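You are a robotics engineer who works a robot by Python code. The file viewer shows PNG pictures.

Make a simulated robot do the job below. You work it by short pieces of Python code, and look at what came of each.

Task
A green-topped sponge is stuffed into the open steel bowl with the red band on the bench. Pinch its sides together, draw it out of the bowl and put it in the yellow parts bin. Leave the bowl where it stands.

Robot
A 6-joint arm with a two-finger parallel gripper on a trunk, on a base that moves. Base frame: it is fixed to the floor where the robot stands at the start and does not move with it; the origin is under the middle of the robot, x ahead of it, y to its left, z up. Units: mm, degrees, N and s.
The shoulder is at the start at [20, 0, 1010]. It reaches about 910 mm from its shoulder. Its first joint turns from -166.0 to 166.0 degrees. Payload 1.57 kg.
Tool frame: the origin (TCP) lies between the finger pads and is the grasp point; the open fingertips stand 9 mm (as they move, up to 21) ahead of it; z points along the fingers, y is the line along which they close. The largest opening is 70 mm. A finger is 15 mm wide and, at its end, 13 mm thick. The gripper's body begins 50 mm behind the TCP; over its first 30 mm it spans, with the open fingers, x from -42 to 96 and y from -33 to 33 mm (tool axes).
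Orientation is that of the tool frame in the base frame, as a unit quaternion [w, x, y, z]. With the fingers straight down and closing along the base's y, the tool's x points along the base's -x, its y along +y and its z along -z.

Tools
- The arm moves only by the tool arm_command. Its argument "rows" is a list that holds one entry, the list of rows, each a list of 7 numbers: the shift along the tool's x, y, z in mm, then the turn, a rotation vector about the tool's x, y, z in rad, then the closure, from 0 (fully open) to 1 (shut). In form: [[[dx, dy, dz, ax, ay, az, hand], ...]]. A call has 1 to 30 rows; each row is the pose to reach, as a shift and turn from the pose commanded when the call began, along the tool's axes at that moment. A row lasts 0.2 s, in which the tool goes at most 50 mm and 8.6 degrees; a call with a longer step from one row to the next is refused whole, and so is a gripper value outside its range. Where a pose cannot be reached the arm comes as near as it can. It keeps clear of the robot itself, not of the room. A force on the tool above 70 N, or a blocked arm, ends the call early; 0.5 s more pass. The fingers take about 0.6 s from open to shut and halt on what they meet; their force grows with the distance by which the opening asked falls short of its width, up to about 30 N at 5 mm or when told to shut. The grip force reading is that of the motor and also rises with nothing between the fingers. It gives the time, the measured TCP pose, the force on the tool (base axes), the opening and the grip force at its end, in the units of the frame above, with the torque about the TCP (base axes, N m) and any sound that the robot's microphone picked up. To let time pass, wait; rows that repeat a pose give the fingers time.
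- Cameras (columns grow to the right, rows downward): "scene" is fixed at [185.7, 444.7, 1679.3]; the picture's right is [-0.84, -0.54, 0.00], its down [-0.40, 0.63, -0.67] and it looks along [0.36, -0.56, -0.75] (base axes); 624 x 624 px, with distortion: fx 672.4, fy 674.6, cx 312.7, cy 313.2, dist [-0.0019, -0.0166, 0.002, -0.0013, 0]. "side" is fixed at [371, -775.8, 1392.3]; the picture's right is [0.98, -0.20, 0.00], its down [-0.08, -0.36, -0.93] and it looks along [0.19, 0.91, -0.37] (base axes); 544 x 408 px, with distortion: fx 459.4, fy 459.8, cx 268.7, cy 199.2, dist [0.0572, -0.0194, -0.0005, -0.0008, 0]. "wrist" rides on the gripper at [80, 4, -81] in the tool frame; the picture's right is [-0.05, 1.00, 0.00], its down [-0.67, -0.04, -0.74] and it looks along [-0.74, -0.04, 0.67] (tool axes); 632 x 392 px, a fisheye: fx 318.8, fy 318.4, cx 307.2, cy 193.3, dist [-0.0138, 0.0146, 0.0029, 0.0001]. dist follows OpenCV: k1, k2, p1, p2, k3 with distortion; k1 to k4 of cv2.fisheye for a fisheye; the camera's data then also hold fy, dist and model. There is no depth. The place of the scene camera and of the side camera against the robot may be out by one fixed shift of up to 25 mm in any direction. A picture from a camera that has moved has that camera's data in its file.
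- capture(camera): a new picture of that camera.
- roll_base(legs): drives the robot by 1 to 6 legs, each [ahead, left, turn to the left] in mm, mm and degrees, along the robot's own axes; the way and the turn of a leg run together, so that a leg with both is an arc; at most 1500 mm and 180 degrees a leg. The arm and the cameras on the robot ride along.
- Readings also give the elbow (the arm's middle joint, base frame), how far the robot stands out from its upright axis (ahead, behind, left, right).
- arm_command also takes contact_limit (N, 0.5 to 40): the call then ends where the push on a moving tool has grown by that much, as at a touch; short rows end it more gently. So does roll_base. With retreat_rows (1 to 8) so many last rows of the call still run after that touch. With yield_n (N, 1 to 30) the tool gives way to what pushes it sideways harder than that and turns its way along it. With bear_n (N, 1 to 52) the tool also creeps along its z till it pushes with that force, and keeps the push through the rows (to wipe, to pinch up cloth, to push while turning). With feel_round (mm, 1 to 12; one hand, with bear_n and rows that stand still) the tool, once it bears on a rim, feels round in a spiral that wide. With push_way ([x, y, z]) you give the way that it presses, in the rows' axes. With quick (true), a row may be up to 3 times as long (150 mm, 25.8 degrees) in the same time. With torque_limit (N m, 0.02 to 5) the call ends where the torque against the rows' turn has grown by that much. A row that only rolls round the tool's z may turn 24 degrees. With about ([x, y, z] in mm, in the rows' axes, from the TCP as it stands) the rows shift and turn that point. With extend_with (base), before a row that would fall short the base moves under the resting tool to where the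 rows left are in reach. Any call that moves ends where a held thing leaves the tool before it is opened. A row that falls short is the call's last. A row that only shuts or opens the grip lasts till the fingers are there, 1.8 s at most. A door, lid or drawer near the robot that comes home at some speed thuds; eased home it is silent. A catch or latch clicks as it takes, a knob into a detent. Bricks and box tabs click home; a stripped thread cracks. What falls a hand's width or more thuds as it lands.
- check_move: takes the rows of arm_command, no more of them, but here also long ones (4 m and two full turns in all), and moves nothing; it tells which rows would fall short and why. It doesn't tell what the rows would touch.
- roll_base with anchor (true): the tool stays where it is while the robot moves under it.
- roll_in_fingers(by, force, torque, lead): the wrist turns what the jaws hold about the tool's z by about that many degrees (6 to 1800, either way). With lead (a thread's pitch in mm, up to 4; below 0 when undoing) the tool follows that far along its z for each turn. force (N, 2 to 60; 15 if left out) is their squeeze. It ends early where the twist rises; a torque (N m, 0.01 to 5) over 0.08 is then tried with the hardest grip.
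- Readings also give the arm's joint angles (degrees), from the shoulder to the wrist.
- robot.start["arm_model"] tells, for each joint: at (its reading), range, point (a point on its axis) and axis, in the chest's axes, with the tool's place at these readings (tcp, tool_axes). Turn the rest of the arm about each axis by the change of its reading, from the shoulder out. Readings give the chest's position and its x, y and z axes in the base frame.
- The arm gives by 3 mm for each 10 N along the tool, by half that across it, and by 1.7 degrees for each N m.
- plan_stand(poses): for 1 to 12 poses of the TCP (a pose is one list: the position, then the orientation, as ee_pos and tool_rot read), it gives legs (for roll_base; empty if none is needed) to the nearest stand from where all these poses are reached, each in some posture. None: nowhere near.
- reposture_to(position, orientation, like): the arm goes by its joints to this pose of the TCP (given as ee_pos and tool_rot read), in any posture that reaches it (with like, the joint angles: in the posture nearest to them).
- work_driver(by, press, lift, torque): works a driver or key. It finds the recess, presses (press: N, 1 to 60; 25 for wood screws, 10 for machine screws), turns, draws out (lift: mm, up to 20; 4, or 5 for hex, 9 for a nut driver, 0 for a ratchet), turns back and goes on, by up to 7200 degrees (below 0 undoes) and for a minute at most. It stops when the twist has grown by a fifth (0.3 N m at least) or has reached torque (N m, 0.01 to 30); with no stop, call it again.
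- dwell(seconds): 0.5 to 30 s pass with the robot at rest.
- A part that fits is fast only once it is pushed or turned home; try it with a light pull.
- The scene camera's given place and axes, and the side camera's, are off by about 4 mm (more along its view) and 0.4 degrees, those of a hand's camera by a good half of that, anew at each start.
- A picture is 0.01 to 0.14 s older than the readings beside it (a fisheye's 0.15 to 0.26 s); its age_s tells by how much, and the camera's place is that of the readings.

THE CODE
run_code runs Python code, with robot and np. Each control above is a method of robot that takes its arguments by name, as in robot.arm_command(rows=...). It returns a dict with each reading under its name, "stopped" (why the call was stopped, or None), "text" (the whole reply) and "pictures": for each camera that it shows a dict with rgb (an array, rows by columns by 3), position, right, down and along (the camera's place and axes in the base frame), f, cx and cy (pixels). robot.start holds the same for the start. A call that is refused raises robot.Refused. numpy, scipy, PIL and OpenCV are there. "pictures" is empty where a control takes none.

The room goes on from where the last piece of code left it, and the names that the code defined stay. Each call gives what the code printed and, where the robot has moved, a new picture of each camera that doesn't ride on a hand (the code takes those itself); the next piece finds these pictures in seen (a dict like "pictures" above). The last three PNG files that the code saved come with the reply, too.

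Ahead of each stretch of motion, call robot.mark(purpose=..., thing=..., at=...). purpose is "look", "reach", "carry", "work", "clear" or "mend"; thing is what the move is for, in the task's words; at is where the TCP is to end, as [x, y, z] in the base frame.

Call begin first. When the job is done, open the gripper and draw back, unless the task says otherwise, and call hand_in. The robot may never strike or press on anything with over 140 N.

Request:
begin()

```text
The code runs in /workdir/runs/start0.
clock: 0.0
ee_pos: [297.1, -225.8, 1267.5]
tool_rot: [0.0, 0.0, 1.0, 0.0]
contact_force: [0.2, 0.1, -0.4]
moment: [0.02, -0.03, -0.03]
grip_width: 69.6
grip_force: 0.0
joint angles: [39.2, -4.8, 0.0, 87.1, 0.0, 97.7, -39.2]
elbow: [26.0, -8.7, 1373.5]
robot x, y, heading: [-3.8, 0.8, -0.1]
stands out: [352.0, 325.0, 286.0, 285.0]
chest position: [-0.1, 0.1, 1009.8]
chest axes: [[1.0, 0.0, -0.0006], [0.0, 1.0, -0.0001], [0.0006, 0.0001, 1.0]]
at 0 s; pictures: scene, side
```

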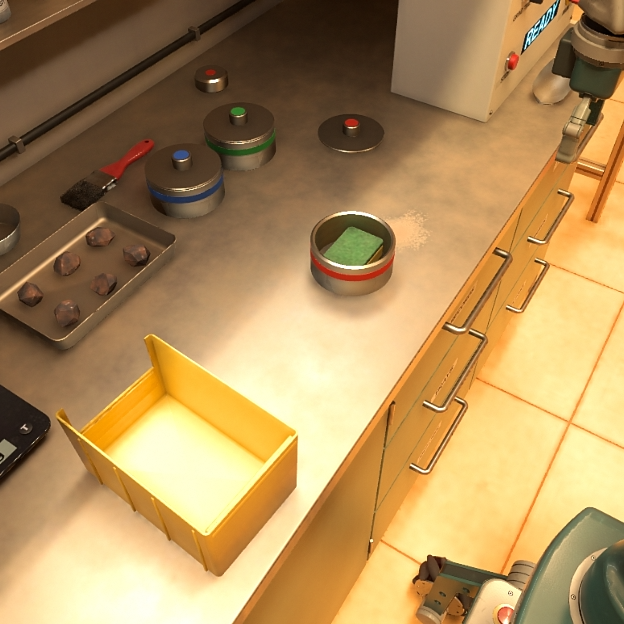

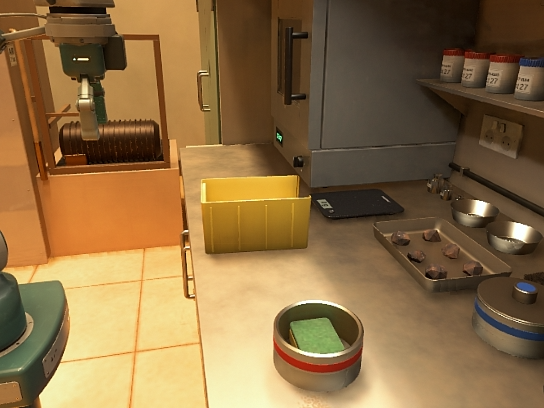

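```python
import cv2, numpy as np
from PIL import Image
print(robot.start.keys())
print(robot.start['arm_model'])
P={}
for c in ['scene','side','wrist']:
    r=robot.capture(camera=c)
    P[c]=r['pictures'][c]
    print(c,{k:v for k,v in P[c].items() if k!='rgb'})
def crop(p,box,s,name):
    im=Image.fromarray(p['rgb']).crop(box)
    im=im.resize((im.width*s,im.height*s),Image.BICUBIC); im.save(name)
crop(P['scene'],(300,195,410,305),9,'a.png')
crop(P['side'],(263,290,373,400),9,'b.png')
crop(P['wrist'],(0,0,632,392),2,'c.png')
```

```text
dict_keys(['stopped', 'text', 'clock', 'ee_pos', 'tool_rot', 'contact_force', 'moment', 'grip_width', 'grip_force', 'joint angles', 'elbow', 'robot x, y, heading', 'stands out', 'chest position', 'chest axes', 'pictures', 'arm_model'])
{'at': [39.18, -4.84, 0.0, 87.1, 0.0, 97.73, -39.18], 'range': [[-164.0, 164.0], [-84.0, 118.0], [0.0, 0.0], [2.0, 147.0], [-164.0, 164.0], [-115.0, 115.0], [-172.0, 172.0]], 'point': [[19.5, -0.1, -166.4], [19.4, -0.1, 1.1], [12.2, 5.7, 109.4], [24.9, -4.8, 365.2], [108.8, -73.2, 418.3], [295.7, -225.6, 451.2], [295.8, -225.6, 381.2]], 'axis': [[0.0006, 0.0001, -1.0], [0.6318, 0.7751, 0.0004], [0.0, 0.0, 0.0], [0.6318, 0.7751, 0.0004], [0.768, -0.626, 0.135], [0.6318, 0.7751, 0.0004], [0.0007, 0.0, -1.0]], 'slides': [False, False, False, False, False, False, False], 'tcp': [295.9, -225.6, 260.1], 'tool_axes': [[-1.0, 0.0, -0.0007], [0.0, 1.0, 0.0], [0.0007, 0.0, -1.0]]}
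scene {'position': array([ 185.7,  444.7, 1679.3]), 'right': array([-0.8423, -0.539 ,  0.    ]), 'down': array([-0.4017,  0.6277, -0.6668]), 'along': array([ 0.3594, -0.5616, -0.7452]), 'f': 672.4, 'cx': 312.7, 'cy': 313.2, 'fy': 674.6, 'dist': array([-0.0019, -0.0166,  0.002 , -0.0013,  0.    ]), 'model': 'radial', 'age_s': 0.046}
side {'position': array([ 371. , -775.8, 1392.3]), 'right': array([ 0.9788, -0.2046,  0.    ]), 'down': array([-0.076 , -0.3636, -0.9285]), 'along': array([ 0.19  ,  0.9088, -0.3714]), 'f': 459.4, 'cx': 268.7, 'cy': 199.2, 'fy': 459.8, 'dist': array([ 0.0572, -0.0194, -0.0005, -0.0008,  0.    ]), 'model': 'radial', 'age_s': 0.041}
wrist {'position': array([ 218.7, -221.4, 1347.2]), 'right': array([5.330e-02, 9.986e-01, 7.000e-04]), 'down': array([ 0.6659, -0.0361,  0.7452]), 'along': array([ 0.7441, -0.0393, -0.6668]), 'f': 318.8, 'cx': 307.2, 'cy': 193.3, 'fy': 318.4, 'dist': array([-0.0138,  0.0146,  0.0029,  0.0001]), 'model': 'fisheye', 'age_s': 0.198}
at 0 s; pictures: a.png, b.png, c.png
```

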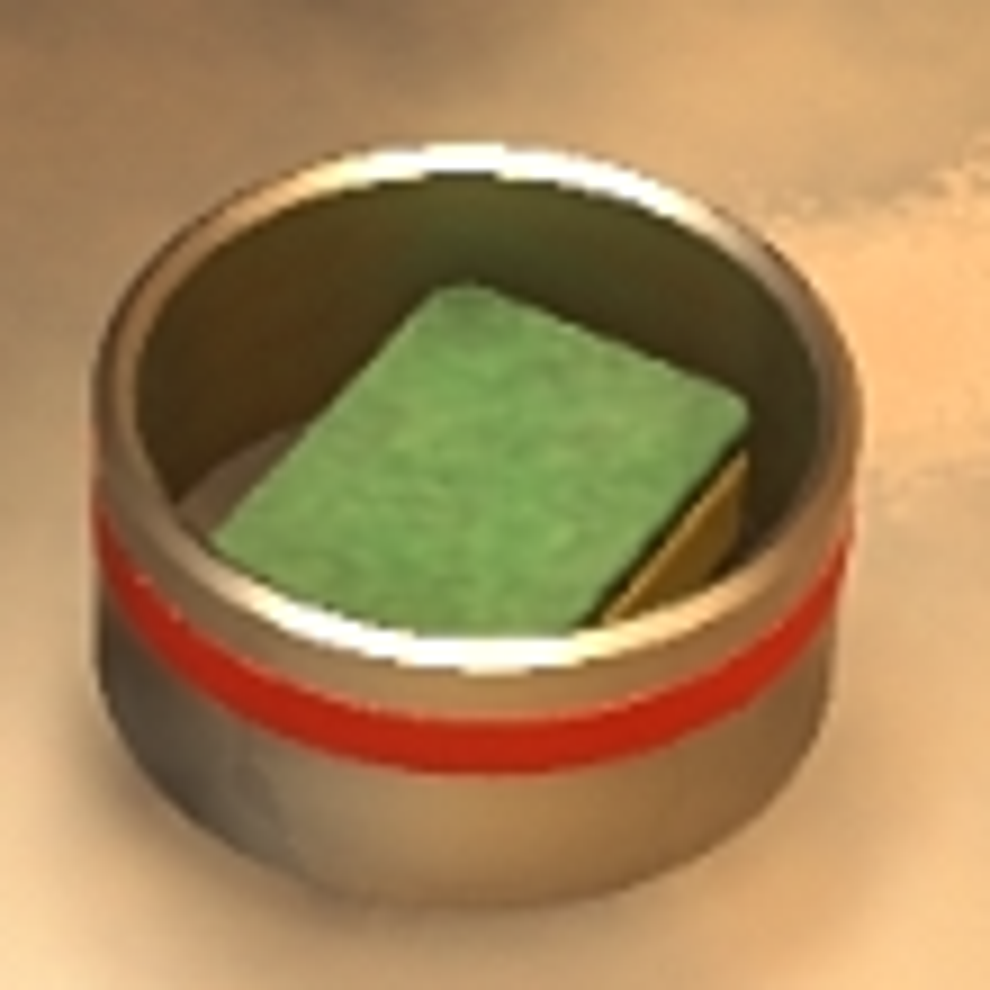

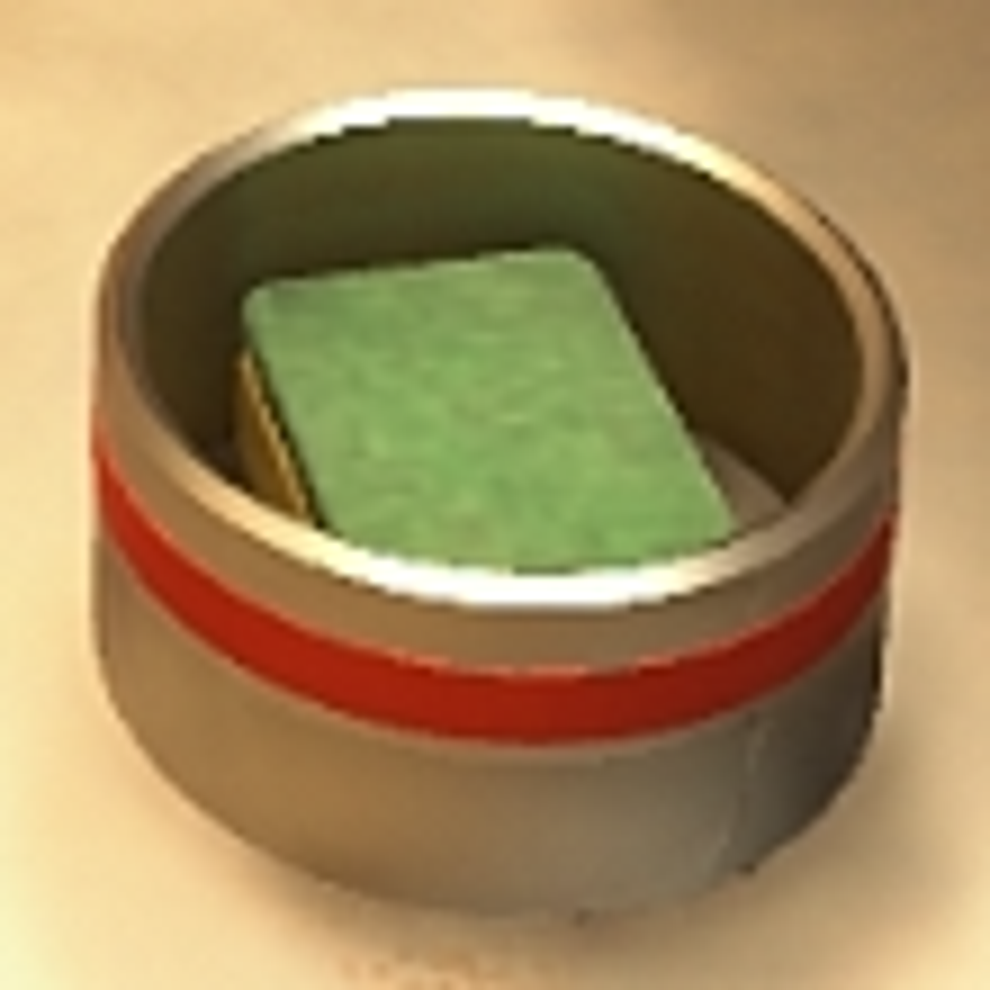

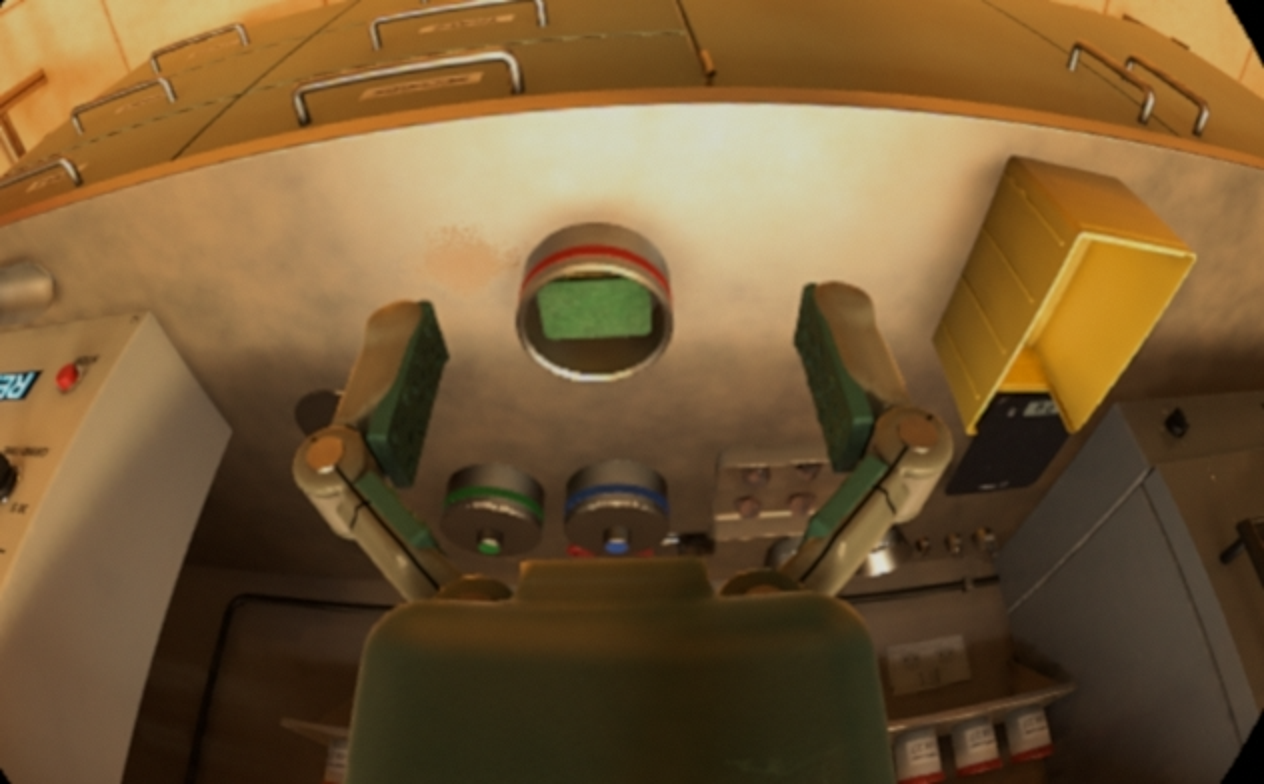

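```python
from scipy.optimize import least_squares
from scipy.spatial.transform import Rotation as Rot
def KD(p): return np.array([[p['f'],0,p['cx']],[0,p['fy'],p['cy']],[0,0,1.]]),np.array(p['dist'],float)
def RM(p): return np.array([p['right'],p['down'],p['along']])
def ray(p,uv):
    K,D=KD(p); uv=np.array(uv,float).reshape(-1,1,2)
    n=(cv2.fisheye.undistortPoints(uv,K,D) if p['model']=='fisheye' else cv2.undistortPoints(uv,K,D)).reshape(-1,2)
    d=np.c_[n,np.ones(len(n))]@RM(p)
    return d/np.linalg.norm(d,axis=1)[:,None]
def proj(p,X,shift=0):
    K,D=KD(p); Xc=((np.array(X,float).reshape(-1,3)-p['position']-shift)@RM(p).T).reshape(-1,1,3)
    f=cv2.fisheye.projectPoints if p['model']=='fisheye' else cv2.projectPoints
    return f(Xc,np.zeros(3),np.zeros(3),K,D)[0].reshape(-1,2)
def tri(obs):
    A=np.zeros((3,3));b=np.zeros(3);L=[]
    for p,uv in obs:
        d=ray(p,uv)[0];M=np.eye(3)-np.outer(d,d);A+=M;b+=M@p['position'];L.append((M,p['position']))
    X=np.linalg.solve(A,b)
    return X.round(1),[round(float(np.linalg.norm(M@(X-o))),1) for M,o in L]
def onz(p,uv,z):
    d=ray(p,uv);return p['position']+d*((z-p['position'][2])/d[:,2])[:,None]
def un(pt,box,s): return (np.array(pt,float)+.5)/s-.5+np.array(box[:2])
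sc=lambda pt:un(pt,(300,195),9); sd=lambda pt:un(pt,(263,290),9); wr=lambda pt:un(pt,(0,0),2)
print('rim c',tri([(P['scene'],sc((478,405))),(P['side'],sd((503,345)))]),tri([(P['scene'],sc((478,405))),(P['side'],sd((503,345))),(P['wrist'],wr((595,322)))]))
print('bin', tri([(P['scene'],(297,434)),(P['side'],(201,203))]),tri([(P['scene'],(149,336)),(P['side'],(311,198))]),tri([(P['scene'],(60,411)),(P['side'],(298,176))]),tri([(P['scene'],(207,537)),(P['side'],(202,180))]))
print('bin bottom', tri([(P['scene'],(296,487)),(P['side'],(205,253))]))
crop(P['wrist'],(245,100,350,205),9,'a.png')
crop(P['scene'],(40,320,320,600),4,'b.png')
crop(P['side'],(190,160,330,270),7,'c.png')
```

```text
rim c (array([ 555.5, -251.3,  972.1]), [1.4, 1.4]) (array([ 556. , -253.1,  973. ]), [1.9, 2.3, 2.4])
bin (array([ 415.1,  117.2, 1030.9]), [0.9, 0.9]) (array([ 648.2,   99.7, 1031. ]), [2.2, 2.2]) (array([ 657.1,  238.9, 1033.2]), [2.1, 2.1]) (array([ 426.9,  263.6, 1029.6]), [0.1, 0.1])
bin bottom (array([417.2, 120.8, 911.5]), [0.4, 0.4])
at 0 s; pictures: a.png, b.png, c.png
```

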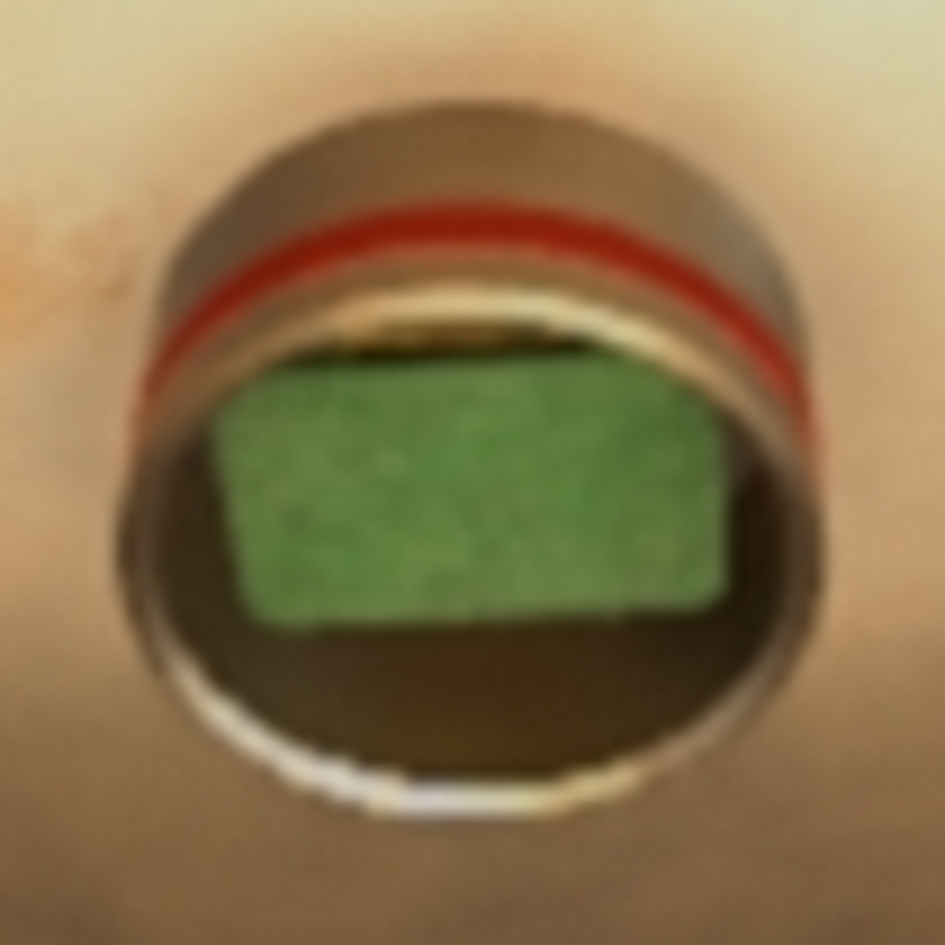

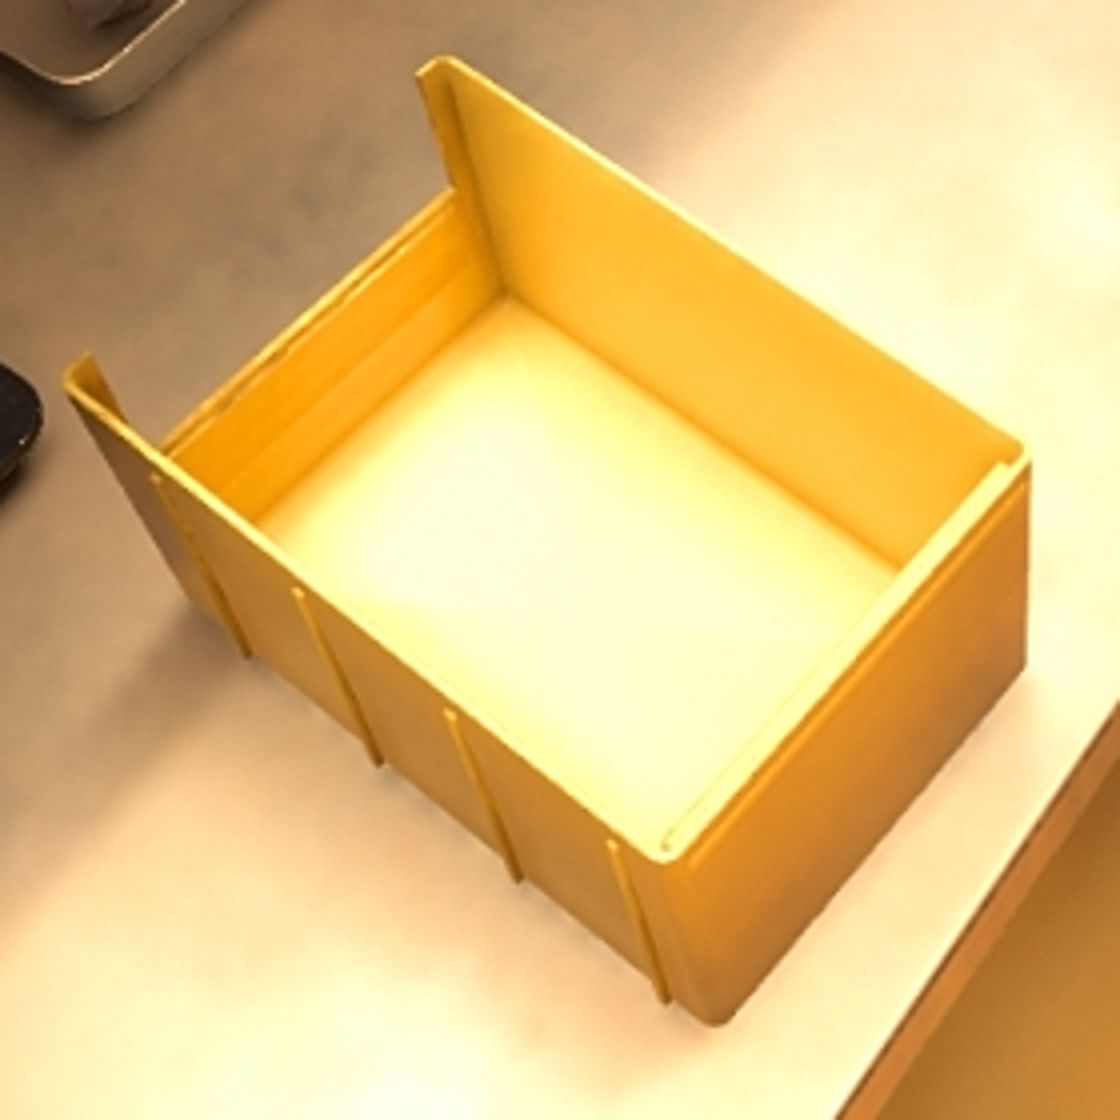

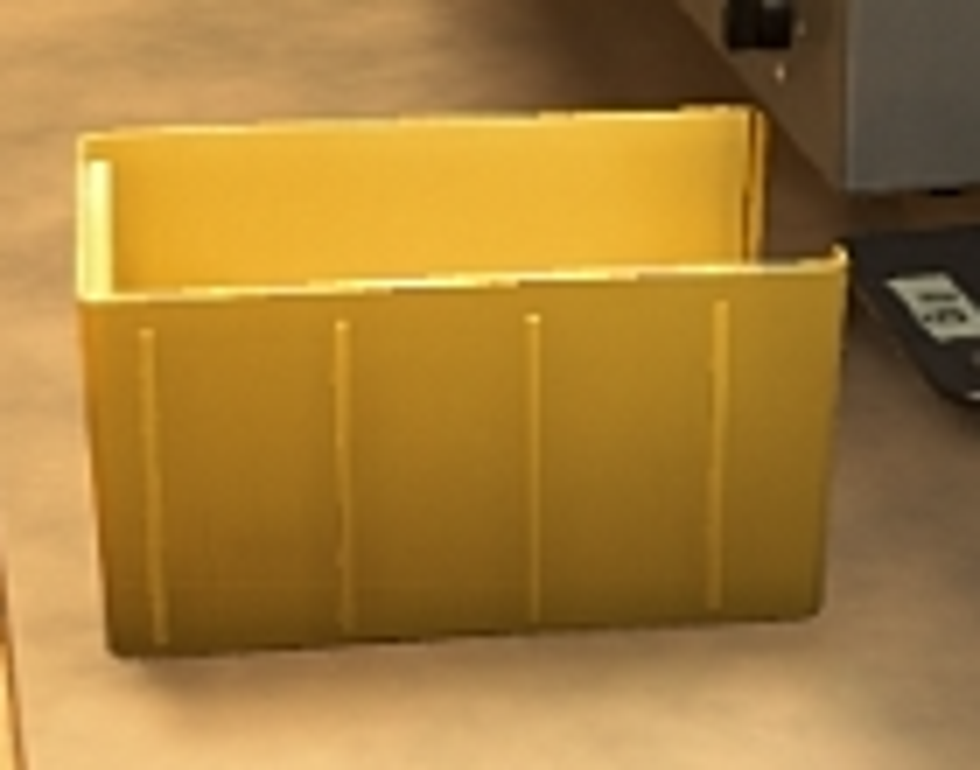

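```python
w9=lambda pt:un(pt,(245,100),9)
print('far -y corner',tri([(P['scene'],sc((455,270))),(P['wrist'],w9((250,632)))]))
print('far +y corner',tri([(P['scene'],sc((195,562))),(P['side'],sd((585,243))),(P['wrist'],w9((727,607)))]))
for z in (940,945,950):
    print(z)
    print(onz(P['scene'],[sc(p) for p in [(455,270),(765,402),(215,540),(575,622)]],z).round(1))
    print(onz(P['side'],[sd(p) for p in [(235,283),(585,243),(733,525),(328,525)]],z).round(1))
    print(onz(P['wrist'],[w9(p) for p in [(250,632),(727,607),(722,410),(213,420),(280,367),(620,353)]],z).round(1))
print('rim')
print(onz(P['scene'],[sc(p) for p in [(135,400),(820,410),(470,172),(480,637),(88,410),(865,415)]],972).round(1))
print(onz(P['wrist'],[w9(p) for p in [(160,550),(783,550),(470,320),(470,783),(118,550),(825,550)]],972).round(1))
```

```text
far -y corner (array([ 590.2, -300.1,  954.9]), [2.0, 2.0])
far +y corner (array([ 586.1, -208.4,  956.6]), [2.0, 2.8, 3.3])
940
[[ 596.5 -313.4  940. ]
 [ 530.5 -312.4  940. ]
 [ 595.4 -227.5  940. ]
 [ 531.1 -243.9  940. ]]
[[ 526.8 -186.   940. ]
 [ 591.1 -187.4  940. ]
 [ 590.5 -263.5  940. ]
 [ 526.1 -250.4  940. ]]
[[ 607.  -304.   940. ]
 [ 605.5 -209.8  940. ]
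 [ 555.4 -210.   940. ]
 [ 552.3 -303.8  940. ]
 [ 540.6 -289.9  940. ]
 [ 541.1 -228.2  940. ]]
945
[[ 593.7 -308.3  945. ]
 [ 528.2 -307.3  945. ]
 [ 592.7 -222.9  945. ]
 [ 528.8 -239.2  945. ]]
[[ 525.1 -192.5  945. ]
 [ 588.7 -193.9  945. ]
 [ 588.1 -269.2  945. ]
 [ 524.4 -256.2  945. ]]
[[ 602.2 -303.   945. ]
 [ 600.7 -210.   945. ]
 [ 551.2 -210.2  945. ]
 [ 548.2 -302.8  945. ]
 [ 536.7 -289.   945. ]
 [ 537.1 -228.1  945. ]]
950
[[ 590.9 -303.1  950. ]
 [ 525.8 -302.2  950. ]
 [ 589.9 -218.4  950. ]
 [ 526.5 -234.6  950. ]]
[[ 523.4 -199.   950. ]
 [ 586.3 -200.4  950. ]
 [ 585.7 -274.8  950. ]
 [ 522.7 -262.   950. ]]
[[ 597.5 -302.   950. ]
 [ 596.  -210.1  950. ]
 [ 547.1 -210.3  950. ]
 [ 544.1 -301.8  950. ]
 [ 532.7 -288.2  950. ]
 [ 533.1 -228.   950. ]]
rim
[[ 608.2 -220.9  972. ]
 [ 506.5 -283.   972. ]
 [ 590.1 -305.2  972. ]
 [ 527.8 -202.3  972. ]
 [ 613.7 -214.3  972. ]
 [ 499.3 -286.1  972. ]]
[[ 555.3 -311.   972. ]
 [ 561.6 -200.6  972. ]
 [ 507.4 -252.   972. ]
 [ 619.  -260.5  972. ]
 [ 554.8 -318.5  972. ]
 [ 561.9 -193.2  972. ]]
at 0 s; pictures: none, as the robot has not moved
```

```python
def Rq(q): return Rot.from_quat([q[1],q[2],q[3],q[0]])
R0=Rq([0,0,1,0])
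def Ryaw(a): return Rot.from_euler('z',a,degrees=True)*R0
cmd={'p':np.array(robot.start['ee_pos'],float),'R':Rq(robot.start['tool_rot'])}
def mkrows(poses):
    Ri=cmd['R'].inv()
    return [[[*map(float,Ri.apply(np.array(p)-cmd['p'])),*map(float,(Ri*R).as_rotvec()),float(h)] for p,R,h in poses]]
def go(poses,**kw):
    r=robot.arm_command(rows=mkrows(poses),**kw)
    if r['stopped'] is None: cmd['p']=np.array(poses[-1][0],float);cmd['R']=poses[-1][1]
    else: cmd['p']=np.array(r['ee_pos'],float);cmd['R']=Rq(r['tool_rot'])
    print(r['text']);return r
def bez(pts,t):
    pts=[np.array(p,float) for p in pts]
    while len(pts)>1: pts=[a*(1-t)+b*t for a,b in zip(pts,pts[1:])]
    return pts[0]
ss=lambda t:t*t*(3-2*t)
pre=np.array([556,-254,1005.])
N=17
def path(yaw): return [(bez([cmd['p'],[470,-245,1240],[556,-254,1130],pre],ss(i/N)),Ryaw(yaw*ss(i/N)),0) for i in range(1,N+1)]
for y in (90,-90): print(y,robot.check_move(rows=mkrows(path(y)+[([556,-254,935],Ryaw(y),0)]))['text'])
robot.mark(purpose='reach',thing='green-topped sponge',at=pre.tolist())
r=go(path(-90))
W=robot.capture(camera='wrist')['pictures']['wrist']
crop(W,(0,0,632,392),2,'a.png')
```

```text
90 every row is in reach
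-90 every row is in reach
clock: 4.4
ee_pos: [555.6, -254.2, 1006.6]
tool_rot: [0.0, 0.708, 0.707, 0.0]
contact_force: [1.1, -0.2, -0.5]
moment: [-0.02, -0.05, 0.0]
grip_width: 69.6
grip_force: 0.0
joint angles: [25.4, 35.5, 0.0, 73.9, -0.1, 70.5, 64.8]
elbow: [238.8, -104.0, 1282.9]
joints allow a turn about the tool's z of: [100.0, -230.0]
robot x, y, heading: [-3.8, 0.8, -0.1]
stands out: [609.0, 324.0, 285.0, 305.0]
chest position: [0.8, 0.3, 1009.5]
chest axes: [[1.0, 0.0, -0.0014], [0.0, 1.0, 0.0003], [0.0014, -0.0003, 1.0]]
at 4 s; pictures: scene, side, a.png
```

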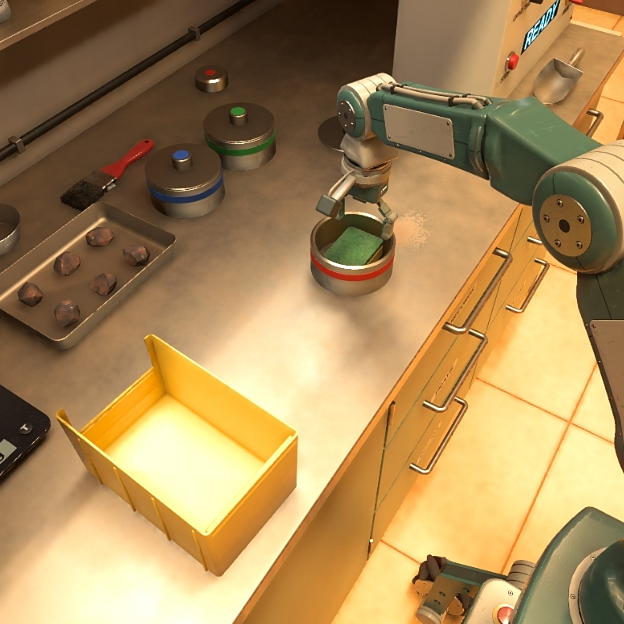

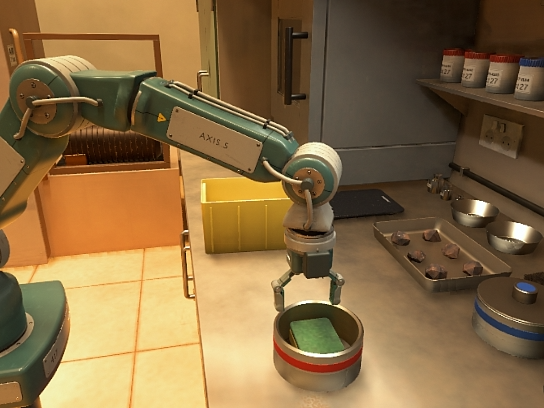

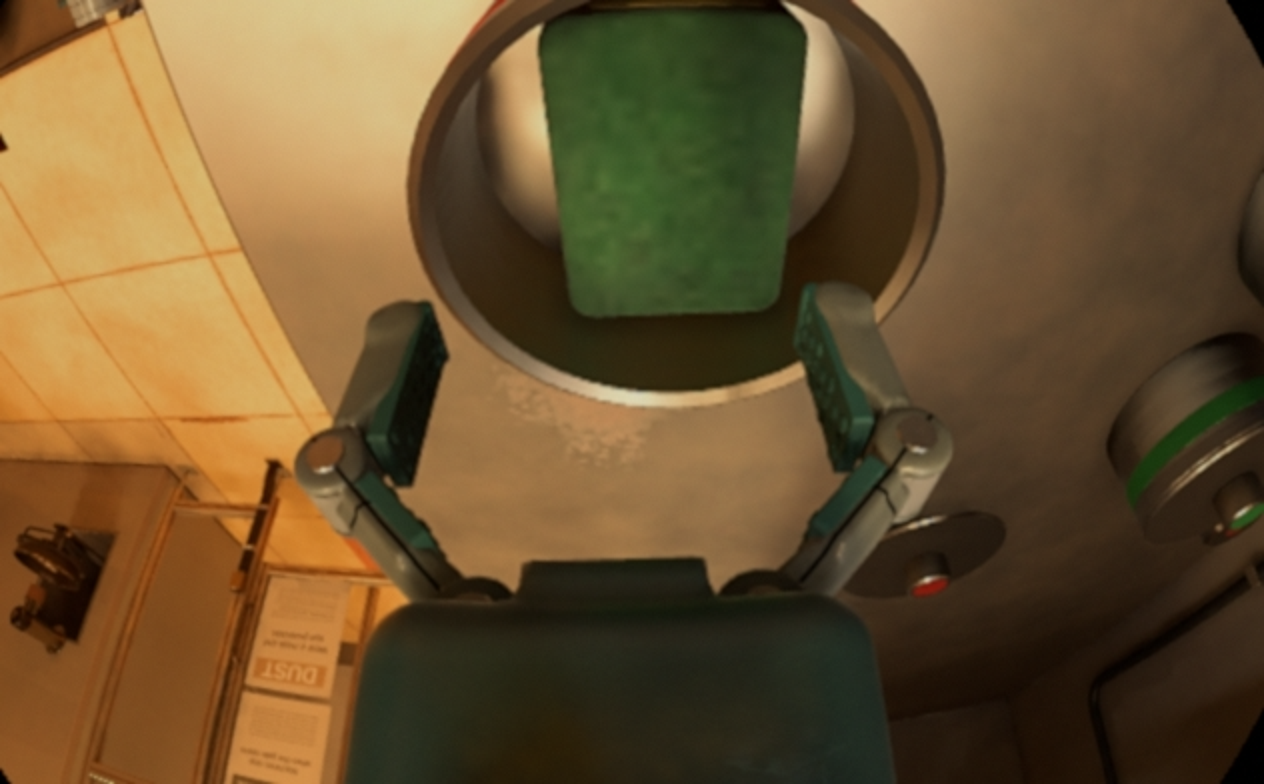

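```python
print({k:v for k,v in W.items() if k!='rgb'})
print('far -y corner',tri([(W,wr((778,312))),(P['wrist'],w9((250,632)))]))
print('far +y corner',tri([(W,wr((808,14))),(P['wrist'],w9((727,607)))]))
rimin=[(421,190),(432,250),(470,310),(540,360),(660,393),(760,378),(880,295),(915,230),(922,170),(905,100),(860,45),(480,65),(440,120)]
rimout=[(407,190),(420,260),(465,328),(540,380),(660,408),(760,394),(900,305),(932,243),(945,170),(925,90),(880,28),(470,40),(425,110)]
def circ(X):
    s=least_squares(lambda a:np.hypot(X[:,0]-a[0],X[:,1]-a[1])-a[2],[560,-255,55]);return s.x.round(1),s.fun.std().round(2)
for z in (945,950,955):
    print(z,onz(W,[wr(p) for p in [(539,50),(553,180),(569,290),(806,50),(795,180),(781,285),(670,13),(670,315)]],z).round(1).tolist())
for z in (960,965,970,975):
    print(z,circ(onz(W,[wr(p) for p in rimin],z)),circ(onz(W,[wr(p) for p in rimout],z)),circ(onz(P['wrist'],[w9(p) for p in [(160,550),(783,550),(470,320),(470,783)]],z)))
fl=[(477,110),(487,170),(515,217),(555,247),(790,238),(825,200),(848,150),(854,110),(845,65)]
for z in (905,910,915,920): print('floor',z,circ(onz(W,[wr(p) for p in fl],z)))
# finger check
Rt=Rq(r['tool_rot']);pt=np.array(r['ee_pos'])
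tips=np.array([[sx*7.5,sy*34.8,9] for sy in(-1,1) for sx in (1,-1)])
print((proj(W,pt+Rt.apply(tips))*2+.5).round(0))
def ontoolx(uv,x):
    d=Rt.inv().apply(ray(W,uv));o=Rt.inv().apply(W['position']-pt);return (o+d*((x-o[0])/d[:,0])[:,None]).round(1)
print(ontoolx([wr(p) for p in [(432,303),(807,286),(368,318),(872,298),(295,462),(952,440)]],7.5))
S=seen
def over(p,box,s,name,X,shift=0):
    im=np.array(Image.fromarray(p['rgb']).crop(box).resize(((box[2]-box[0])*s,(box[3]-box[1])*s),Image.BICUBIC))
    for u in proj(p,X,shift):
        q=((u-np.array(box[:2])+.5)*s-.5).round().astype(int);cv2.circle(im,tuple(map(int,q)),3,(255,0,255),-1)
    Image.fromarray(im).save(name)
over(S['side'],(255,240,375,400),7,'a.png',pt+Rt.apply(tips))
over(S['scene'],(295,160,415,300),7,'b.png',pt+Rt.apply(tips))
```

```text
{'position': array([ 561.5, -174.5, 1085. ]), 'right': array([ 9.986e-01, -5.310e-02, -5.000e-04]), 'down': array([-0.035 , -0.6658,  0.7452]), 'along': array([-0.0399, -0.7442, -0.6668]), 'f': 318.8, 'cx': 307.2, 'cy': 193.3, 'fy': 318.4, 'dist': array([-0.0138,  0.0146,  0.0029,  0.0001]), 'model': 'fisheye', 'age_s': 0.195}
far -y corner (array([ 604.9, -303.3,  941.6]), [0.5, 0.5])
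far +y corner (array([ 602.1, -210.3,  943.8]), [0.4, 0.4])
945 [[542.3, -218.0, 945.0], [541.8, -252.7, 945.0], [542.3, -288.8, 945.0], [602.2, -219.2, 945.0], [602.9, -254.4, 945.0], [603.1, -289.3, 945.0], [571.3, -210.9, 945.0], [571.0, -299.8, 945.0]]
950 [[543.0, -216.5, 950.0], [542.5, -249.9, 950.0], [543.0, -284.7, 950.0], [600.7, -217.6, 950.0], [601.4, -251.6, 950.0], [601.6, -285.2, 950.0], [571.0, -209.6, 950.0], [570.7, -295.3, 950.0]]
955 [[543.7, -214.9, 955.0], [543.3, -247.1, 955.0], [543.7, -280.6, 955.0], [599.3, -216.0, 955.0], [599.9, -248.7, 955.0], [600.1, -281.1, 955.0], [570.6, -208.3, 955.0], [570.3, -290.9, 955.0]]
960 (array([ 572.1, -258. ,   59.5]), np.float64(0.68)) (array([ 573.2, -259.3,   65.2]), np.float64(0.27)) (array([ 574.2, -257.2,   57.5]), np.float64(0.26))
965 (array([ 571.7, -254.6,   57.2]), np.float64(0.65)) (array([ 572.7, -256. ,   62.6]), np.float64(0.25)) (array([ 569.7, -256.7,   56.7]), np.float64(0.25))
970 (array([ 571.3, -251.3,   54.8]), np.float64(0.62)) (array([ 572.2, -252.6,   60. ]), np.float64(0.24)) (array([ 565.1, -256.3,   56. ]), np.float64(0.25))
975 (array([ 570.8, -247.9,   52.4]), np.float64(0.59)) (array([ 571.8, -249.2,   57.4]), np.float64(0.23)) (array([ 560.5, -255.8,   55.3]), np.float64(0.25))
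floor 905 (array([ 573.3, -259.8,   58.5]), np.float64(0.4))
floor 910 (array([ 573. , -257.4,   56.9]), np.float64(0.39))
floor 915 (array([ 572.7, -255. ,   55.2]), np.float64(0.38))
floor 920 (array([ 572.3, -252.7,   53.6]), np.float64(0.37))
[[417. 303.]
 [436. 359.]
 [796. 287.]
 [785. 346.]]
[[  7.5 -31.7   8.6]
 [  7.5  36.9   9.3]
 [  7.5 -43.9   5.6]
 [  7.5  48.7   5.9]
 [  7.5 -47.8 -27.1]
 [  7.5  52.8 -26.7]]
at 4 s; pictures: a.png, b.png
```

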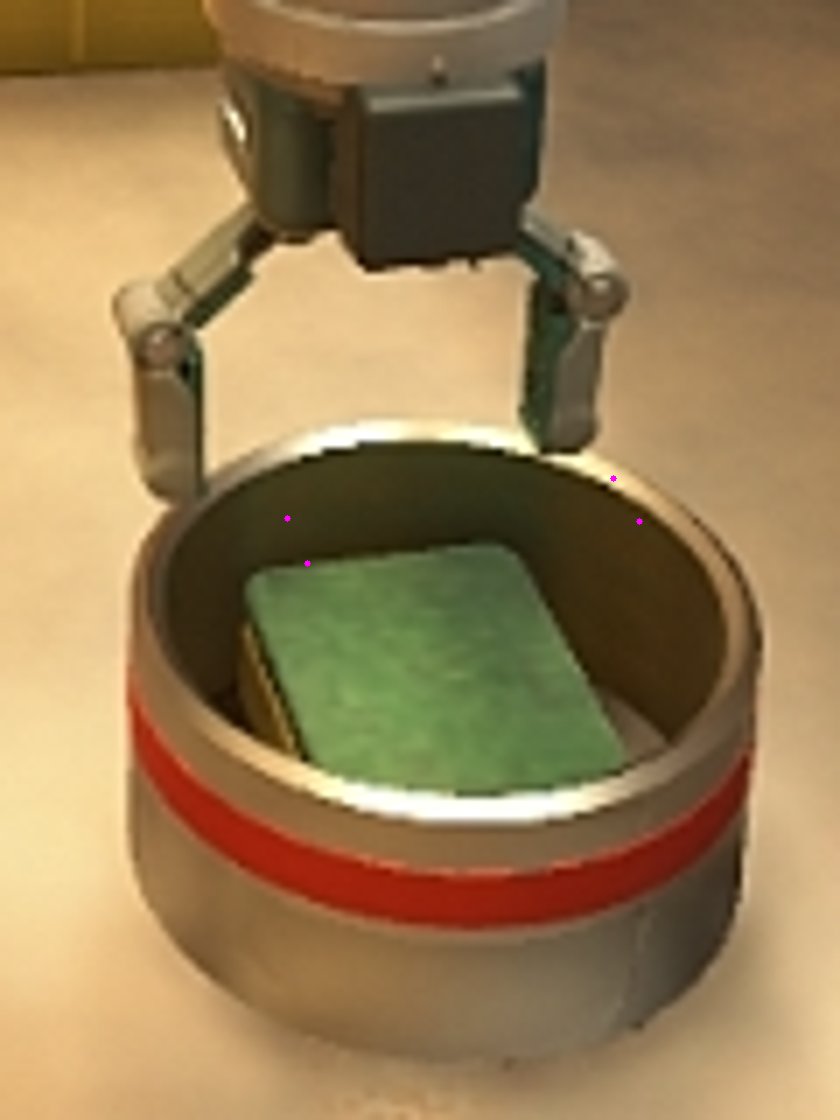

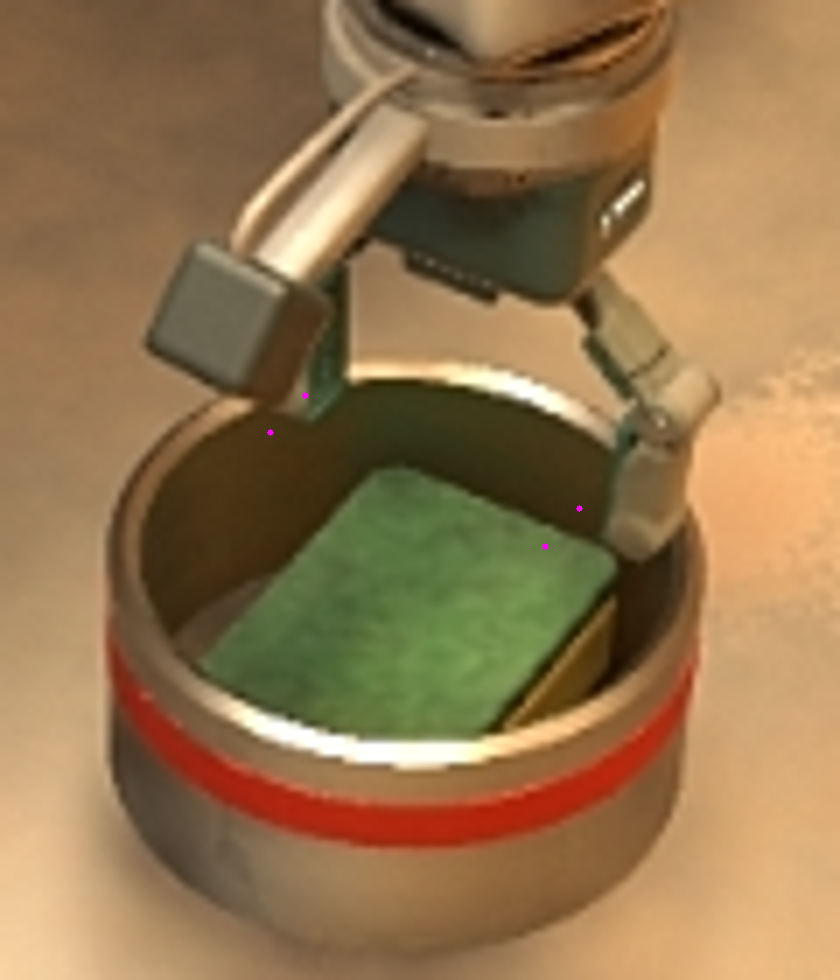

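```python
print(ontoolx([wr(p) for p in [(325,453),(917,433)]],7.5))
def res(a):
    s=a[:3];hy=a[3]
    e=[proj(S['side'],pt+Rt.apply([[-7.5,-hy,-26],[-7.5,hy,-26]]),s)-np.array([un(q,(255,240),7) for q in [(157,345),(605,293)]]),
       proj(S['scene'],pt+Rt.apply([[7.5,-hy,-26]]),s)-un((655,418),(295,160),7)]
    return np.concatenate([x.ravel() for x in e])
s=least_squares(res,[0,0,0,44]);print(s.x.round(1),s.fun.round(2))
print('bowl rim centre',np.array([555.5,-251.3,972.1])+s.x[:3])
```

```text
[[  7.5 -42.8 -25.3]
 [  7.5  47.3 -25. ]]
[ 17.8  -6.  -16.   44.6] [ 1.41 -0.51 -0.02 -0.2   1.32  1.  ]
bowl rim centre [ 573.28854249 -257.32772296  956.09318573]
at 4 s; pictures: none, as the robot has not moved
```

```python
G=np.array([570.8,-255.3,931.]);Rg=Ryaw(-90)
robot.mark(purpose='reach',thing='green-topped sponge',at=G.tolist())
p0=cmd['p'].copy();N=16;poses=[]
for i in range(1,N+1):
    t=i/N;a=ss(min(1,t/0.36))
    poses.append((np.r_[p0[:2]+(G[:2]-p0[:2])*a,p0[2]+(G[2]-p0[2])*t],Rg,0))
r=go(poses,contact_limit=5)
W2=robot.capture(camera='wrist')['pictures']['wrist']
crop(W2,(0,0,632,392),2,'a.png')
crop(robot.capture(camera='side')['pictures']['side'],(255,260,385,400),7,'b.png')
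```

```text
clock: 8.1
ee_pos: [570.6, -256.4, 932.3]
tool_rot: [0.0, 0.708, 0.707, -0.001]
contact_force: [0.3, -0.3, 0.7]
moment: [-0.04, 0.01, -0.03]
grip_width: 69.6
grip_force: 0.2
joint angles: [24.9, 41.8, 0.0, 75.3, -0.1, 62.8, 65.3]
elbow: [267.1, -110.8, 1255.5]
joints allow a turn about the tool's z of: [100.0, -230.0]
robot x, y, heading: [-3.8, 0.8, -0.1]
stands out: [626.0, 324.0, 285.0, 307.0]
chest position: [0.9, 0.3, 1009.5]
chest axes: [[1.0, 0.0, -0.0016], [0.0, 1.0, 0.0003], [0.0016, -0.0003, 1.0]]
at 8 s; pictures: scene, side, a.png, b.png
```

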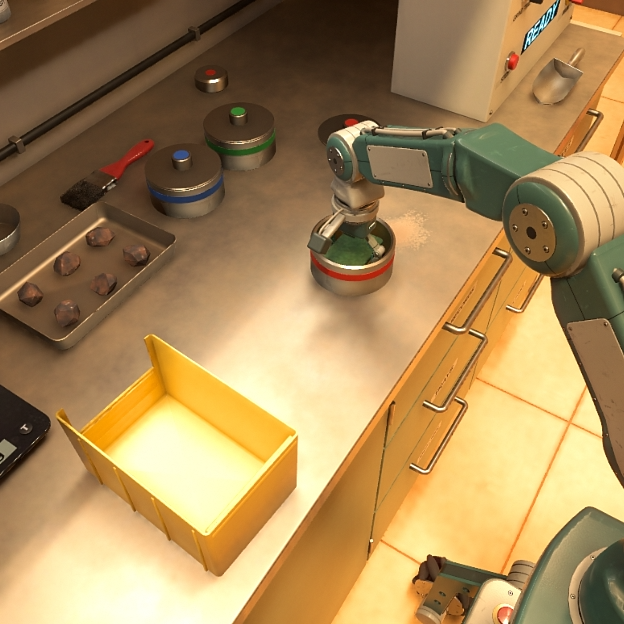

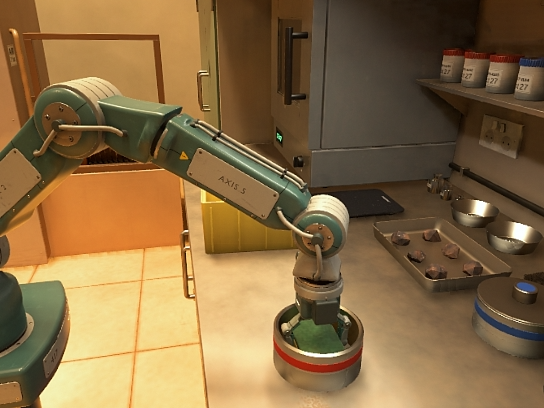

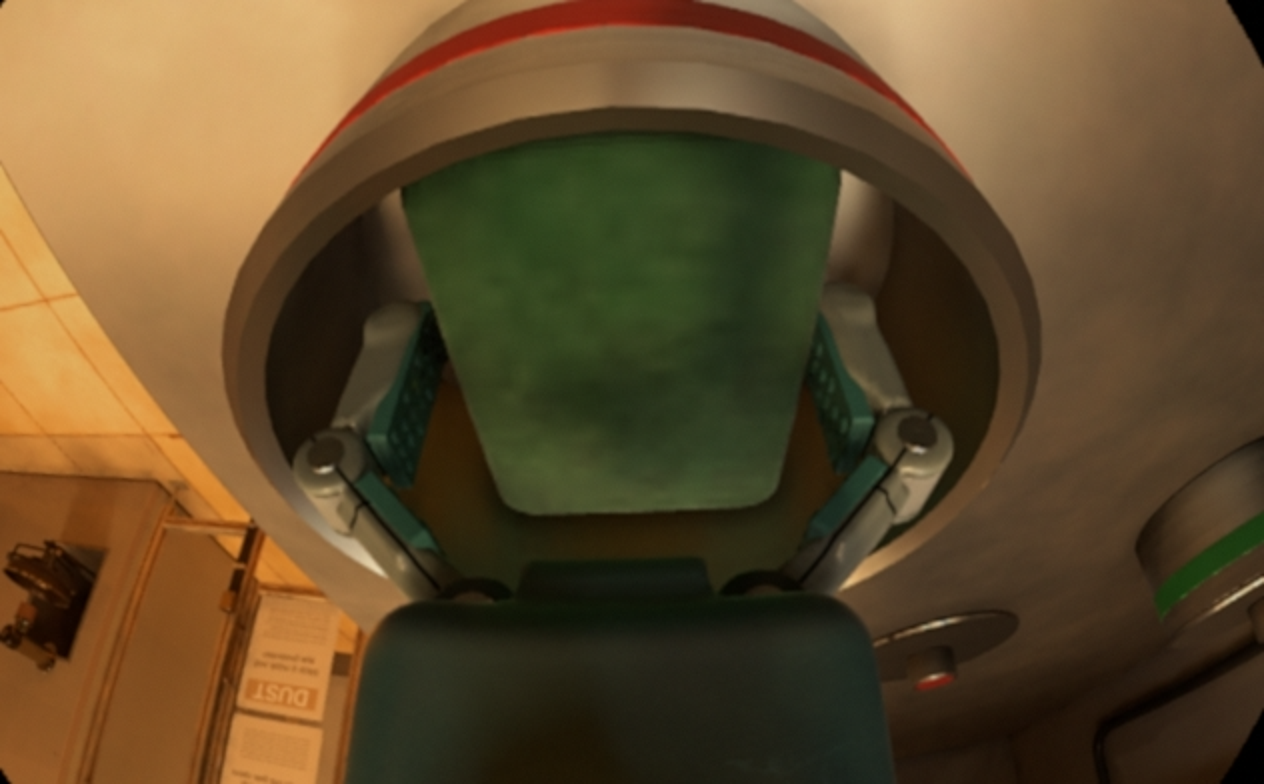

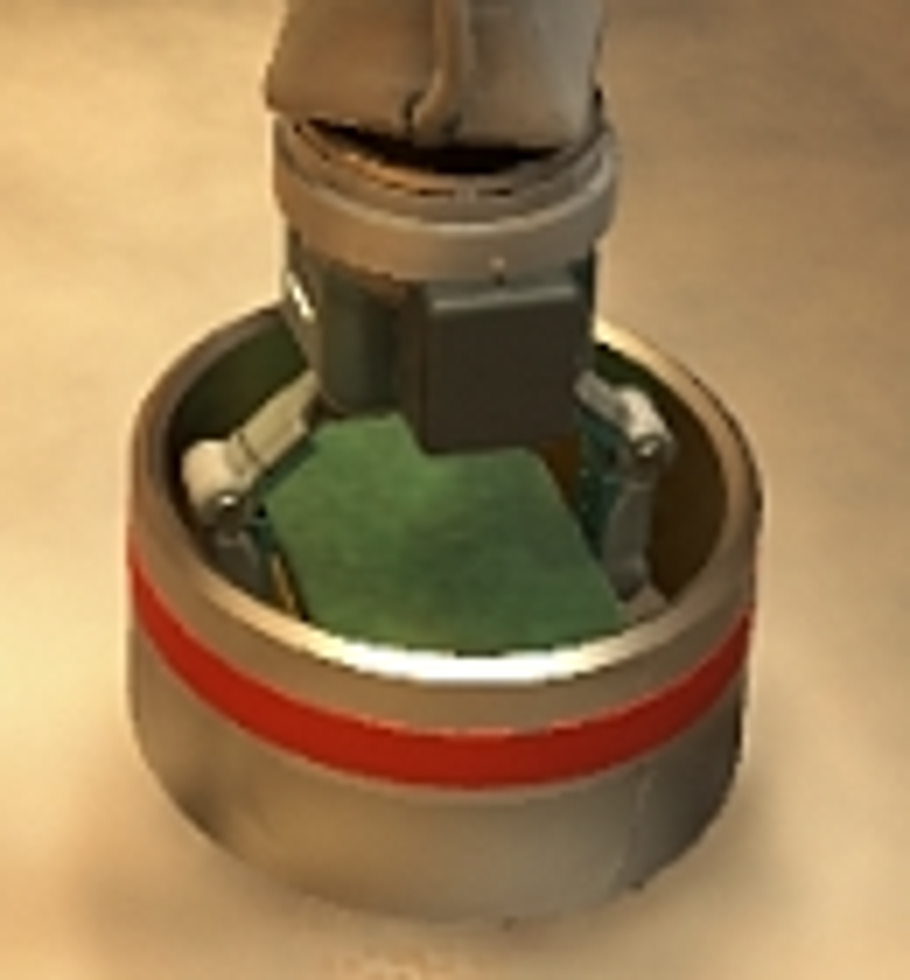

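```python
print('top',tri([(W,wr((675,315))),(W2,wr((640,512)))]))
robot.mark(purpose='work',thing='green-topped sponge',at=G.tolist())
r=go([(G,Rg,1.0)])
W3=robot.capture(camera='wrist')['pictures']['wrist']
crop(W3,(0,0,632,392),2,'a.png')
crop(robot.capture(camera='side')['pictures']['side'],(255,260,385,400),7,'b.png')
```

```text
top (array([ 573.6, -309.7,  934.1]), [0.3, 0.3])
clock: 10.3
ee_pos: [571.0, -255.0, 939.3]
tool_rot: [0.002, 0.708, 0.707, 0.0]
contact_force: [-0.5, 0.5, 12.5]
mean force: [-0.29, -0.13, 7.32]
moment: [0.01, 0.04, 0.01]
grip_width: 18.0
grip_force: 28.6
joint angles: [24.8, 41.5, 0.0, 74.7, -0.1, 63.6, 65.3]
elbow: [263.3, -111.7, 1256.0]
joints allow a turn about the tool's z of: [100.0, -230.0]
robot x, y, heading: [-3.8, 0.8, -0.1]
stands out: [625.0, 324.0, 286.0, 307.0]
chest position: [0.3, 0.7, 1009.5]
chest axes: [[1.0, 0.0, -0.0009], [0.0, 1.0, -0.0001], [0.0009, 0.0001, 1.0]]
at 10 s; pictures: scene, side, a.png, b.png
```

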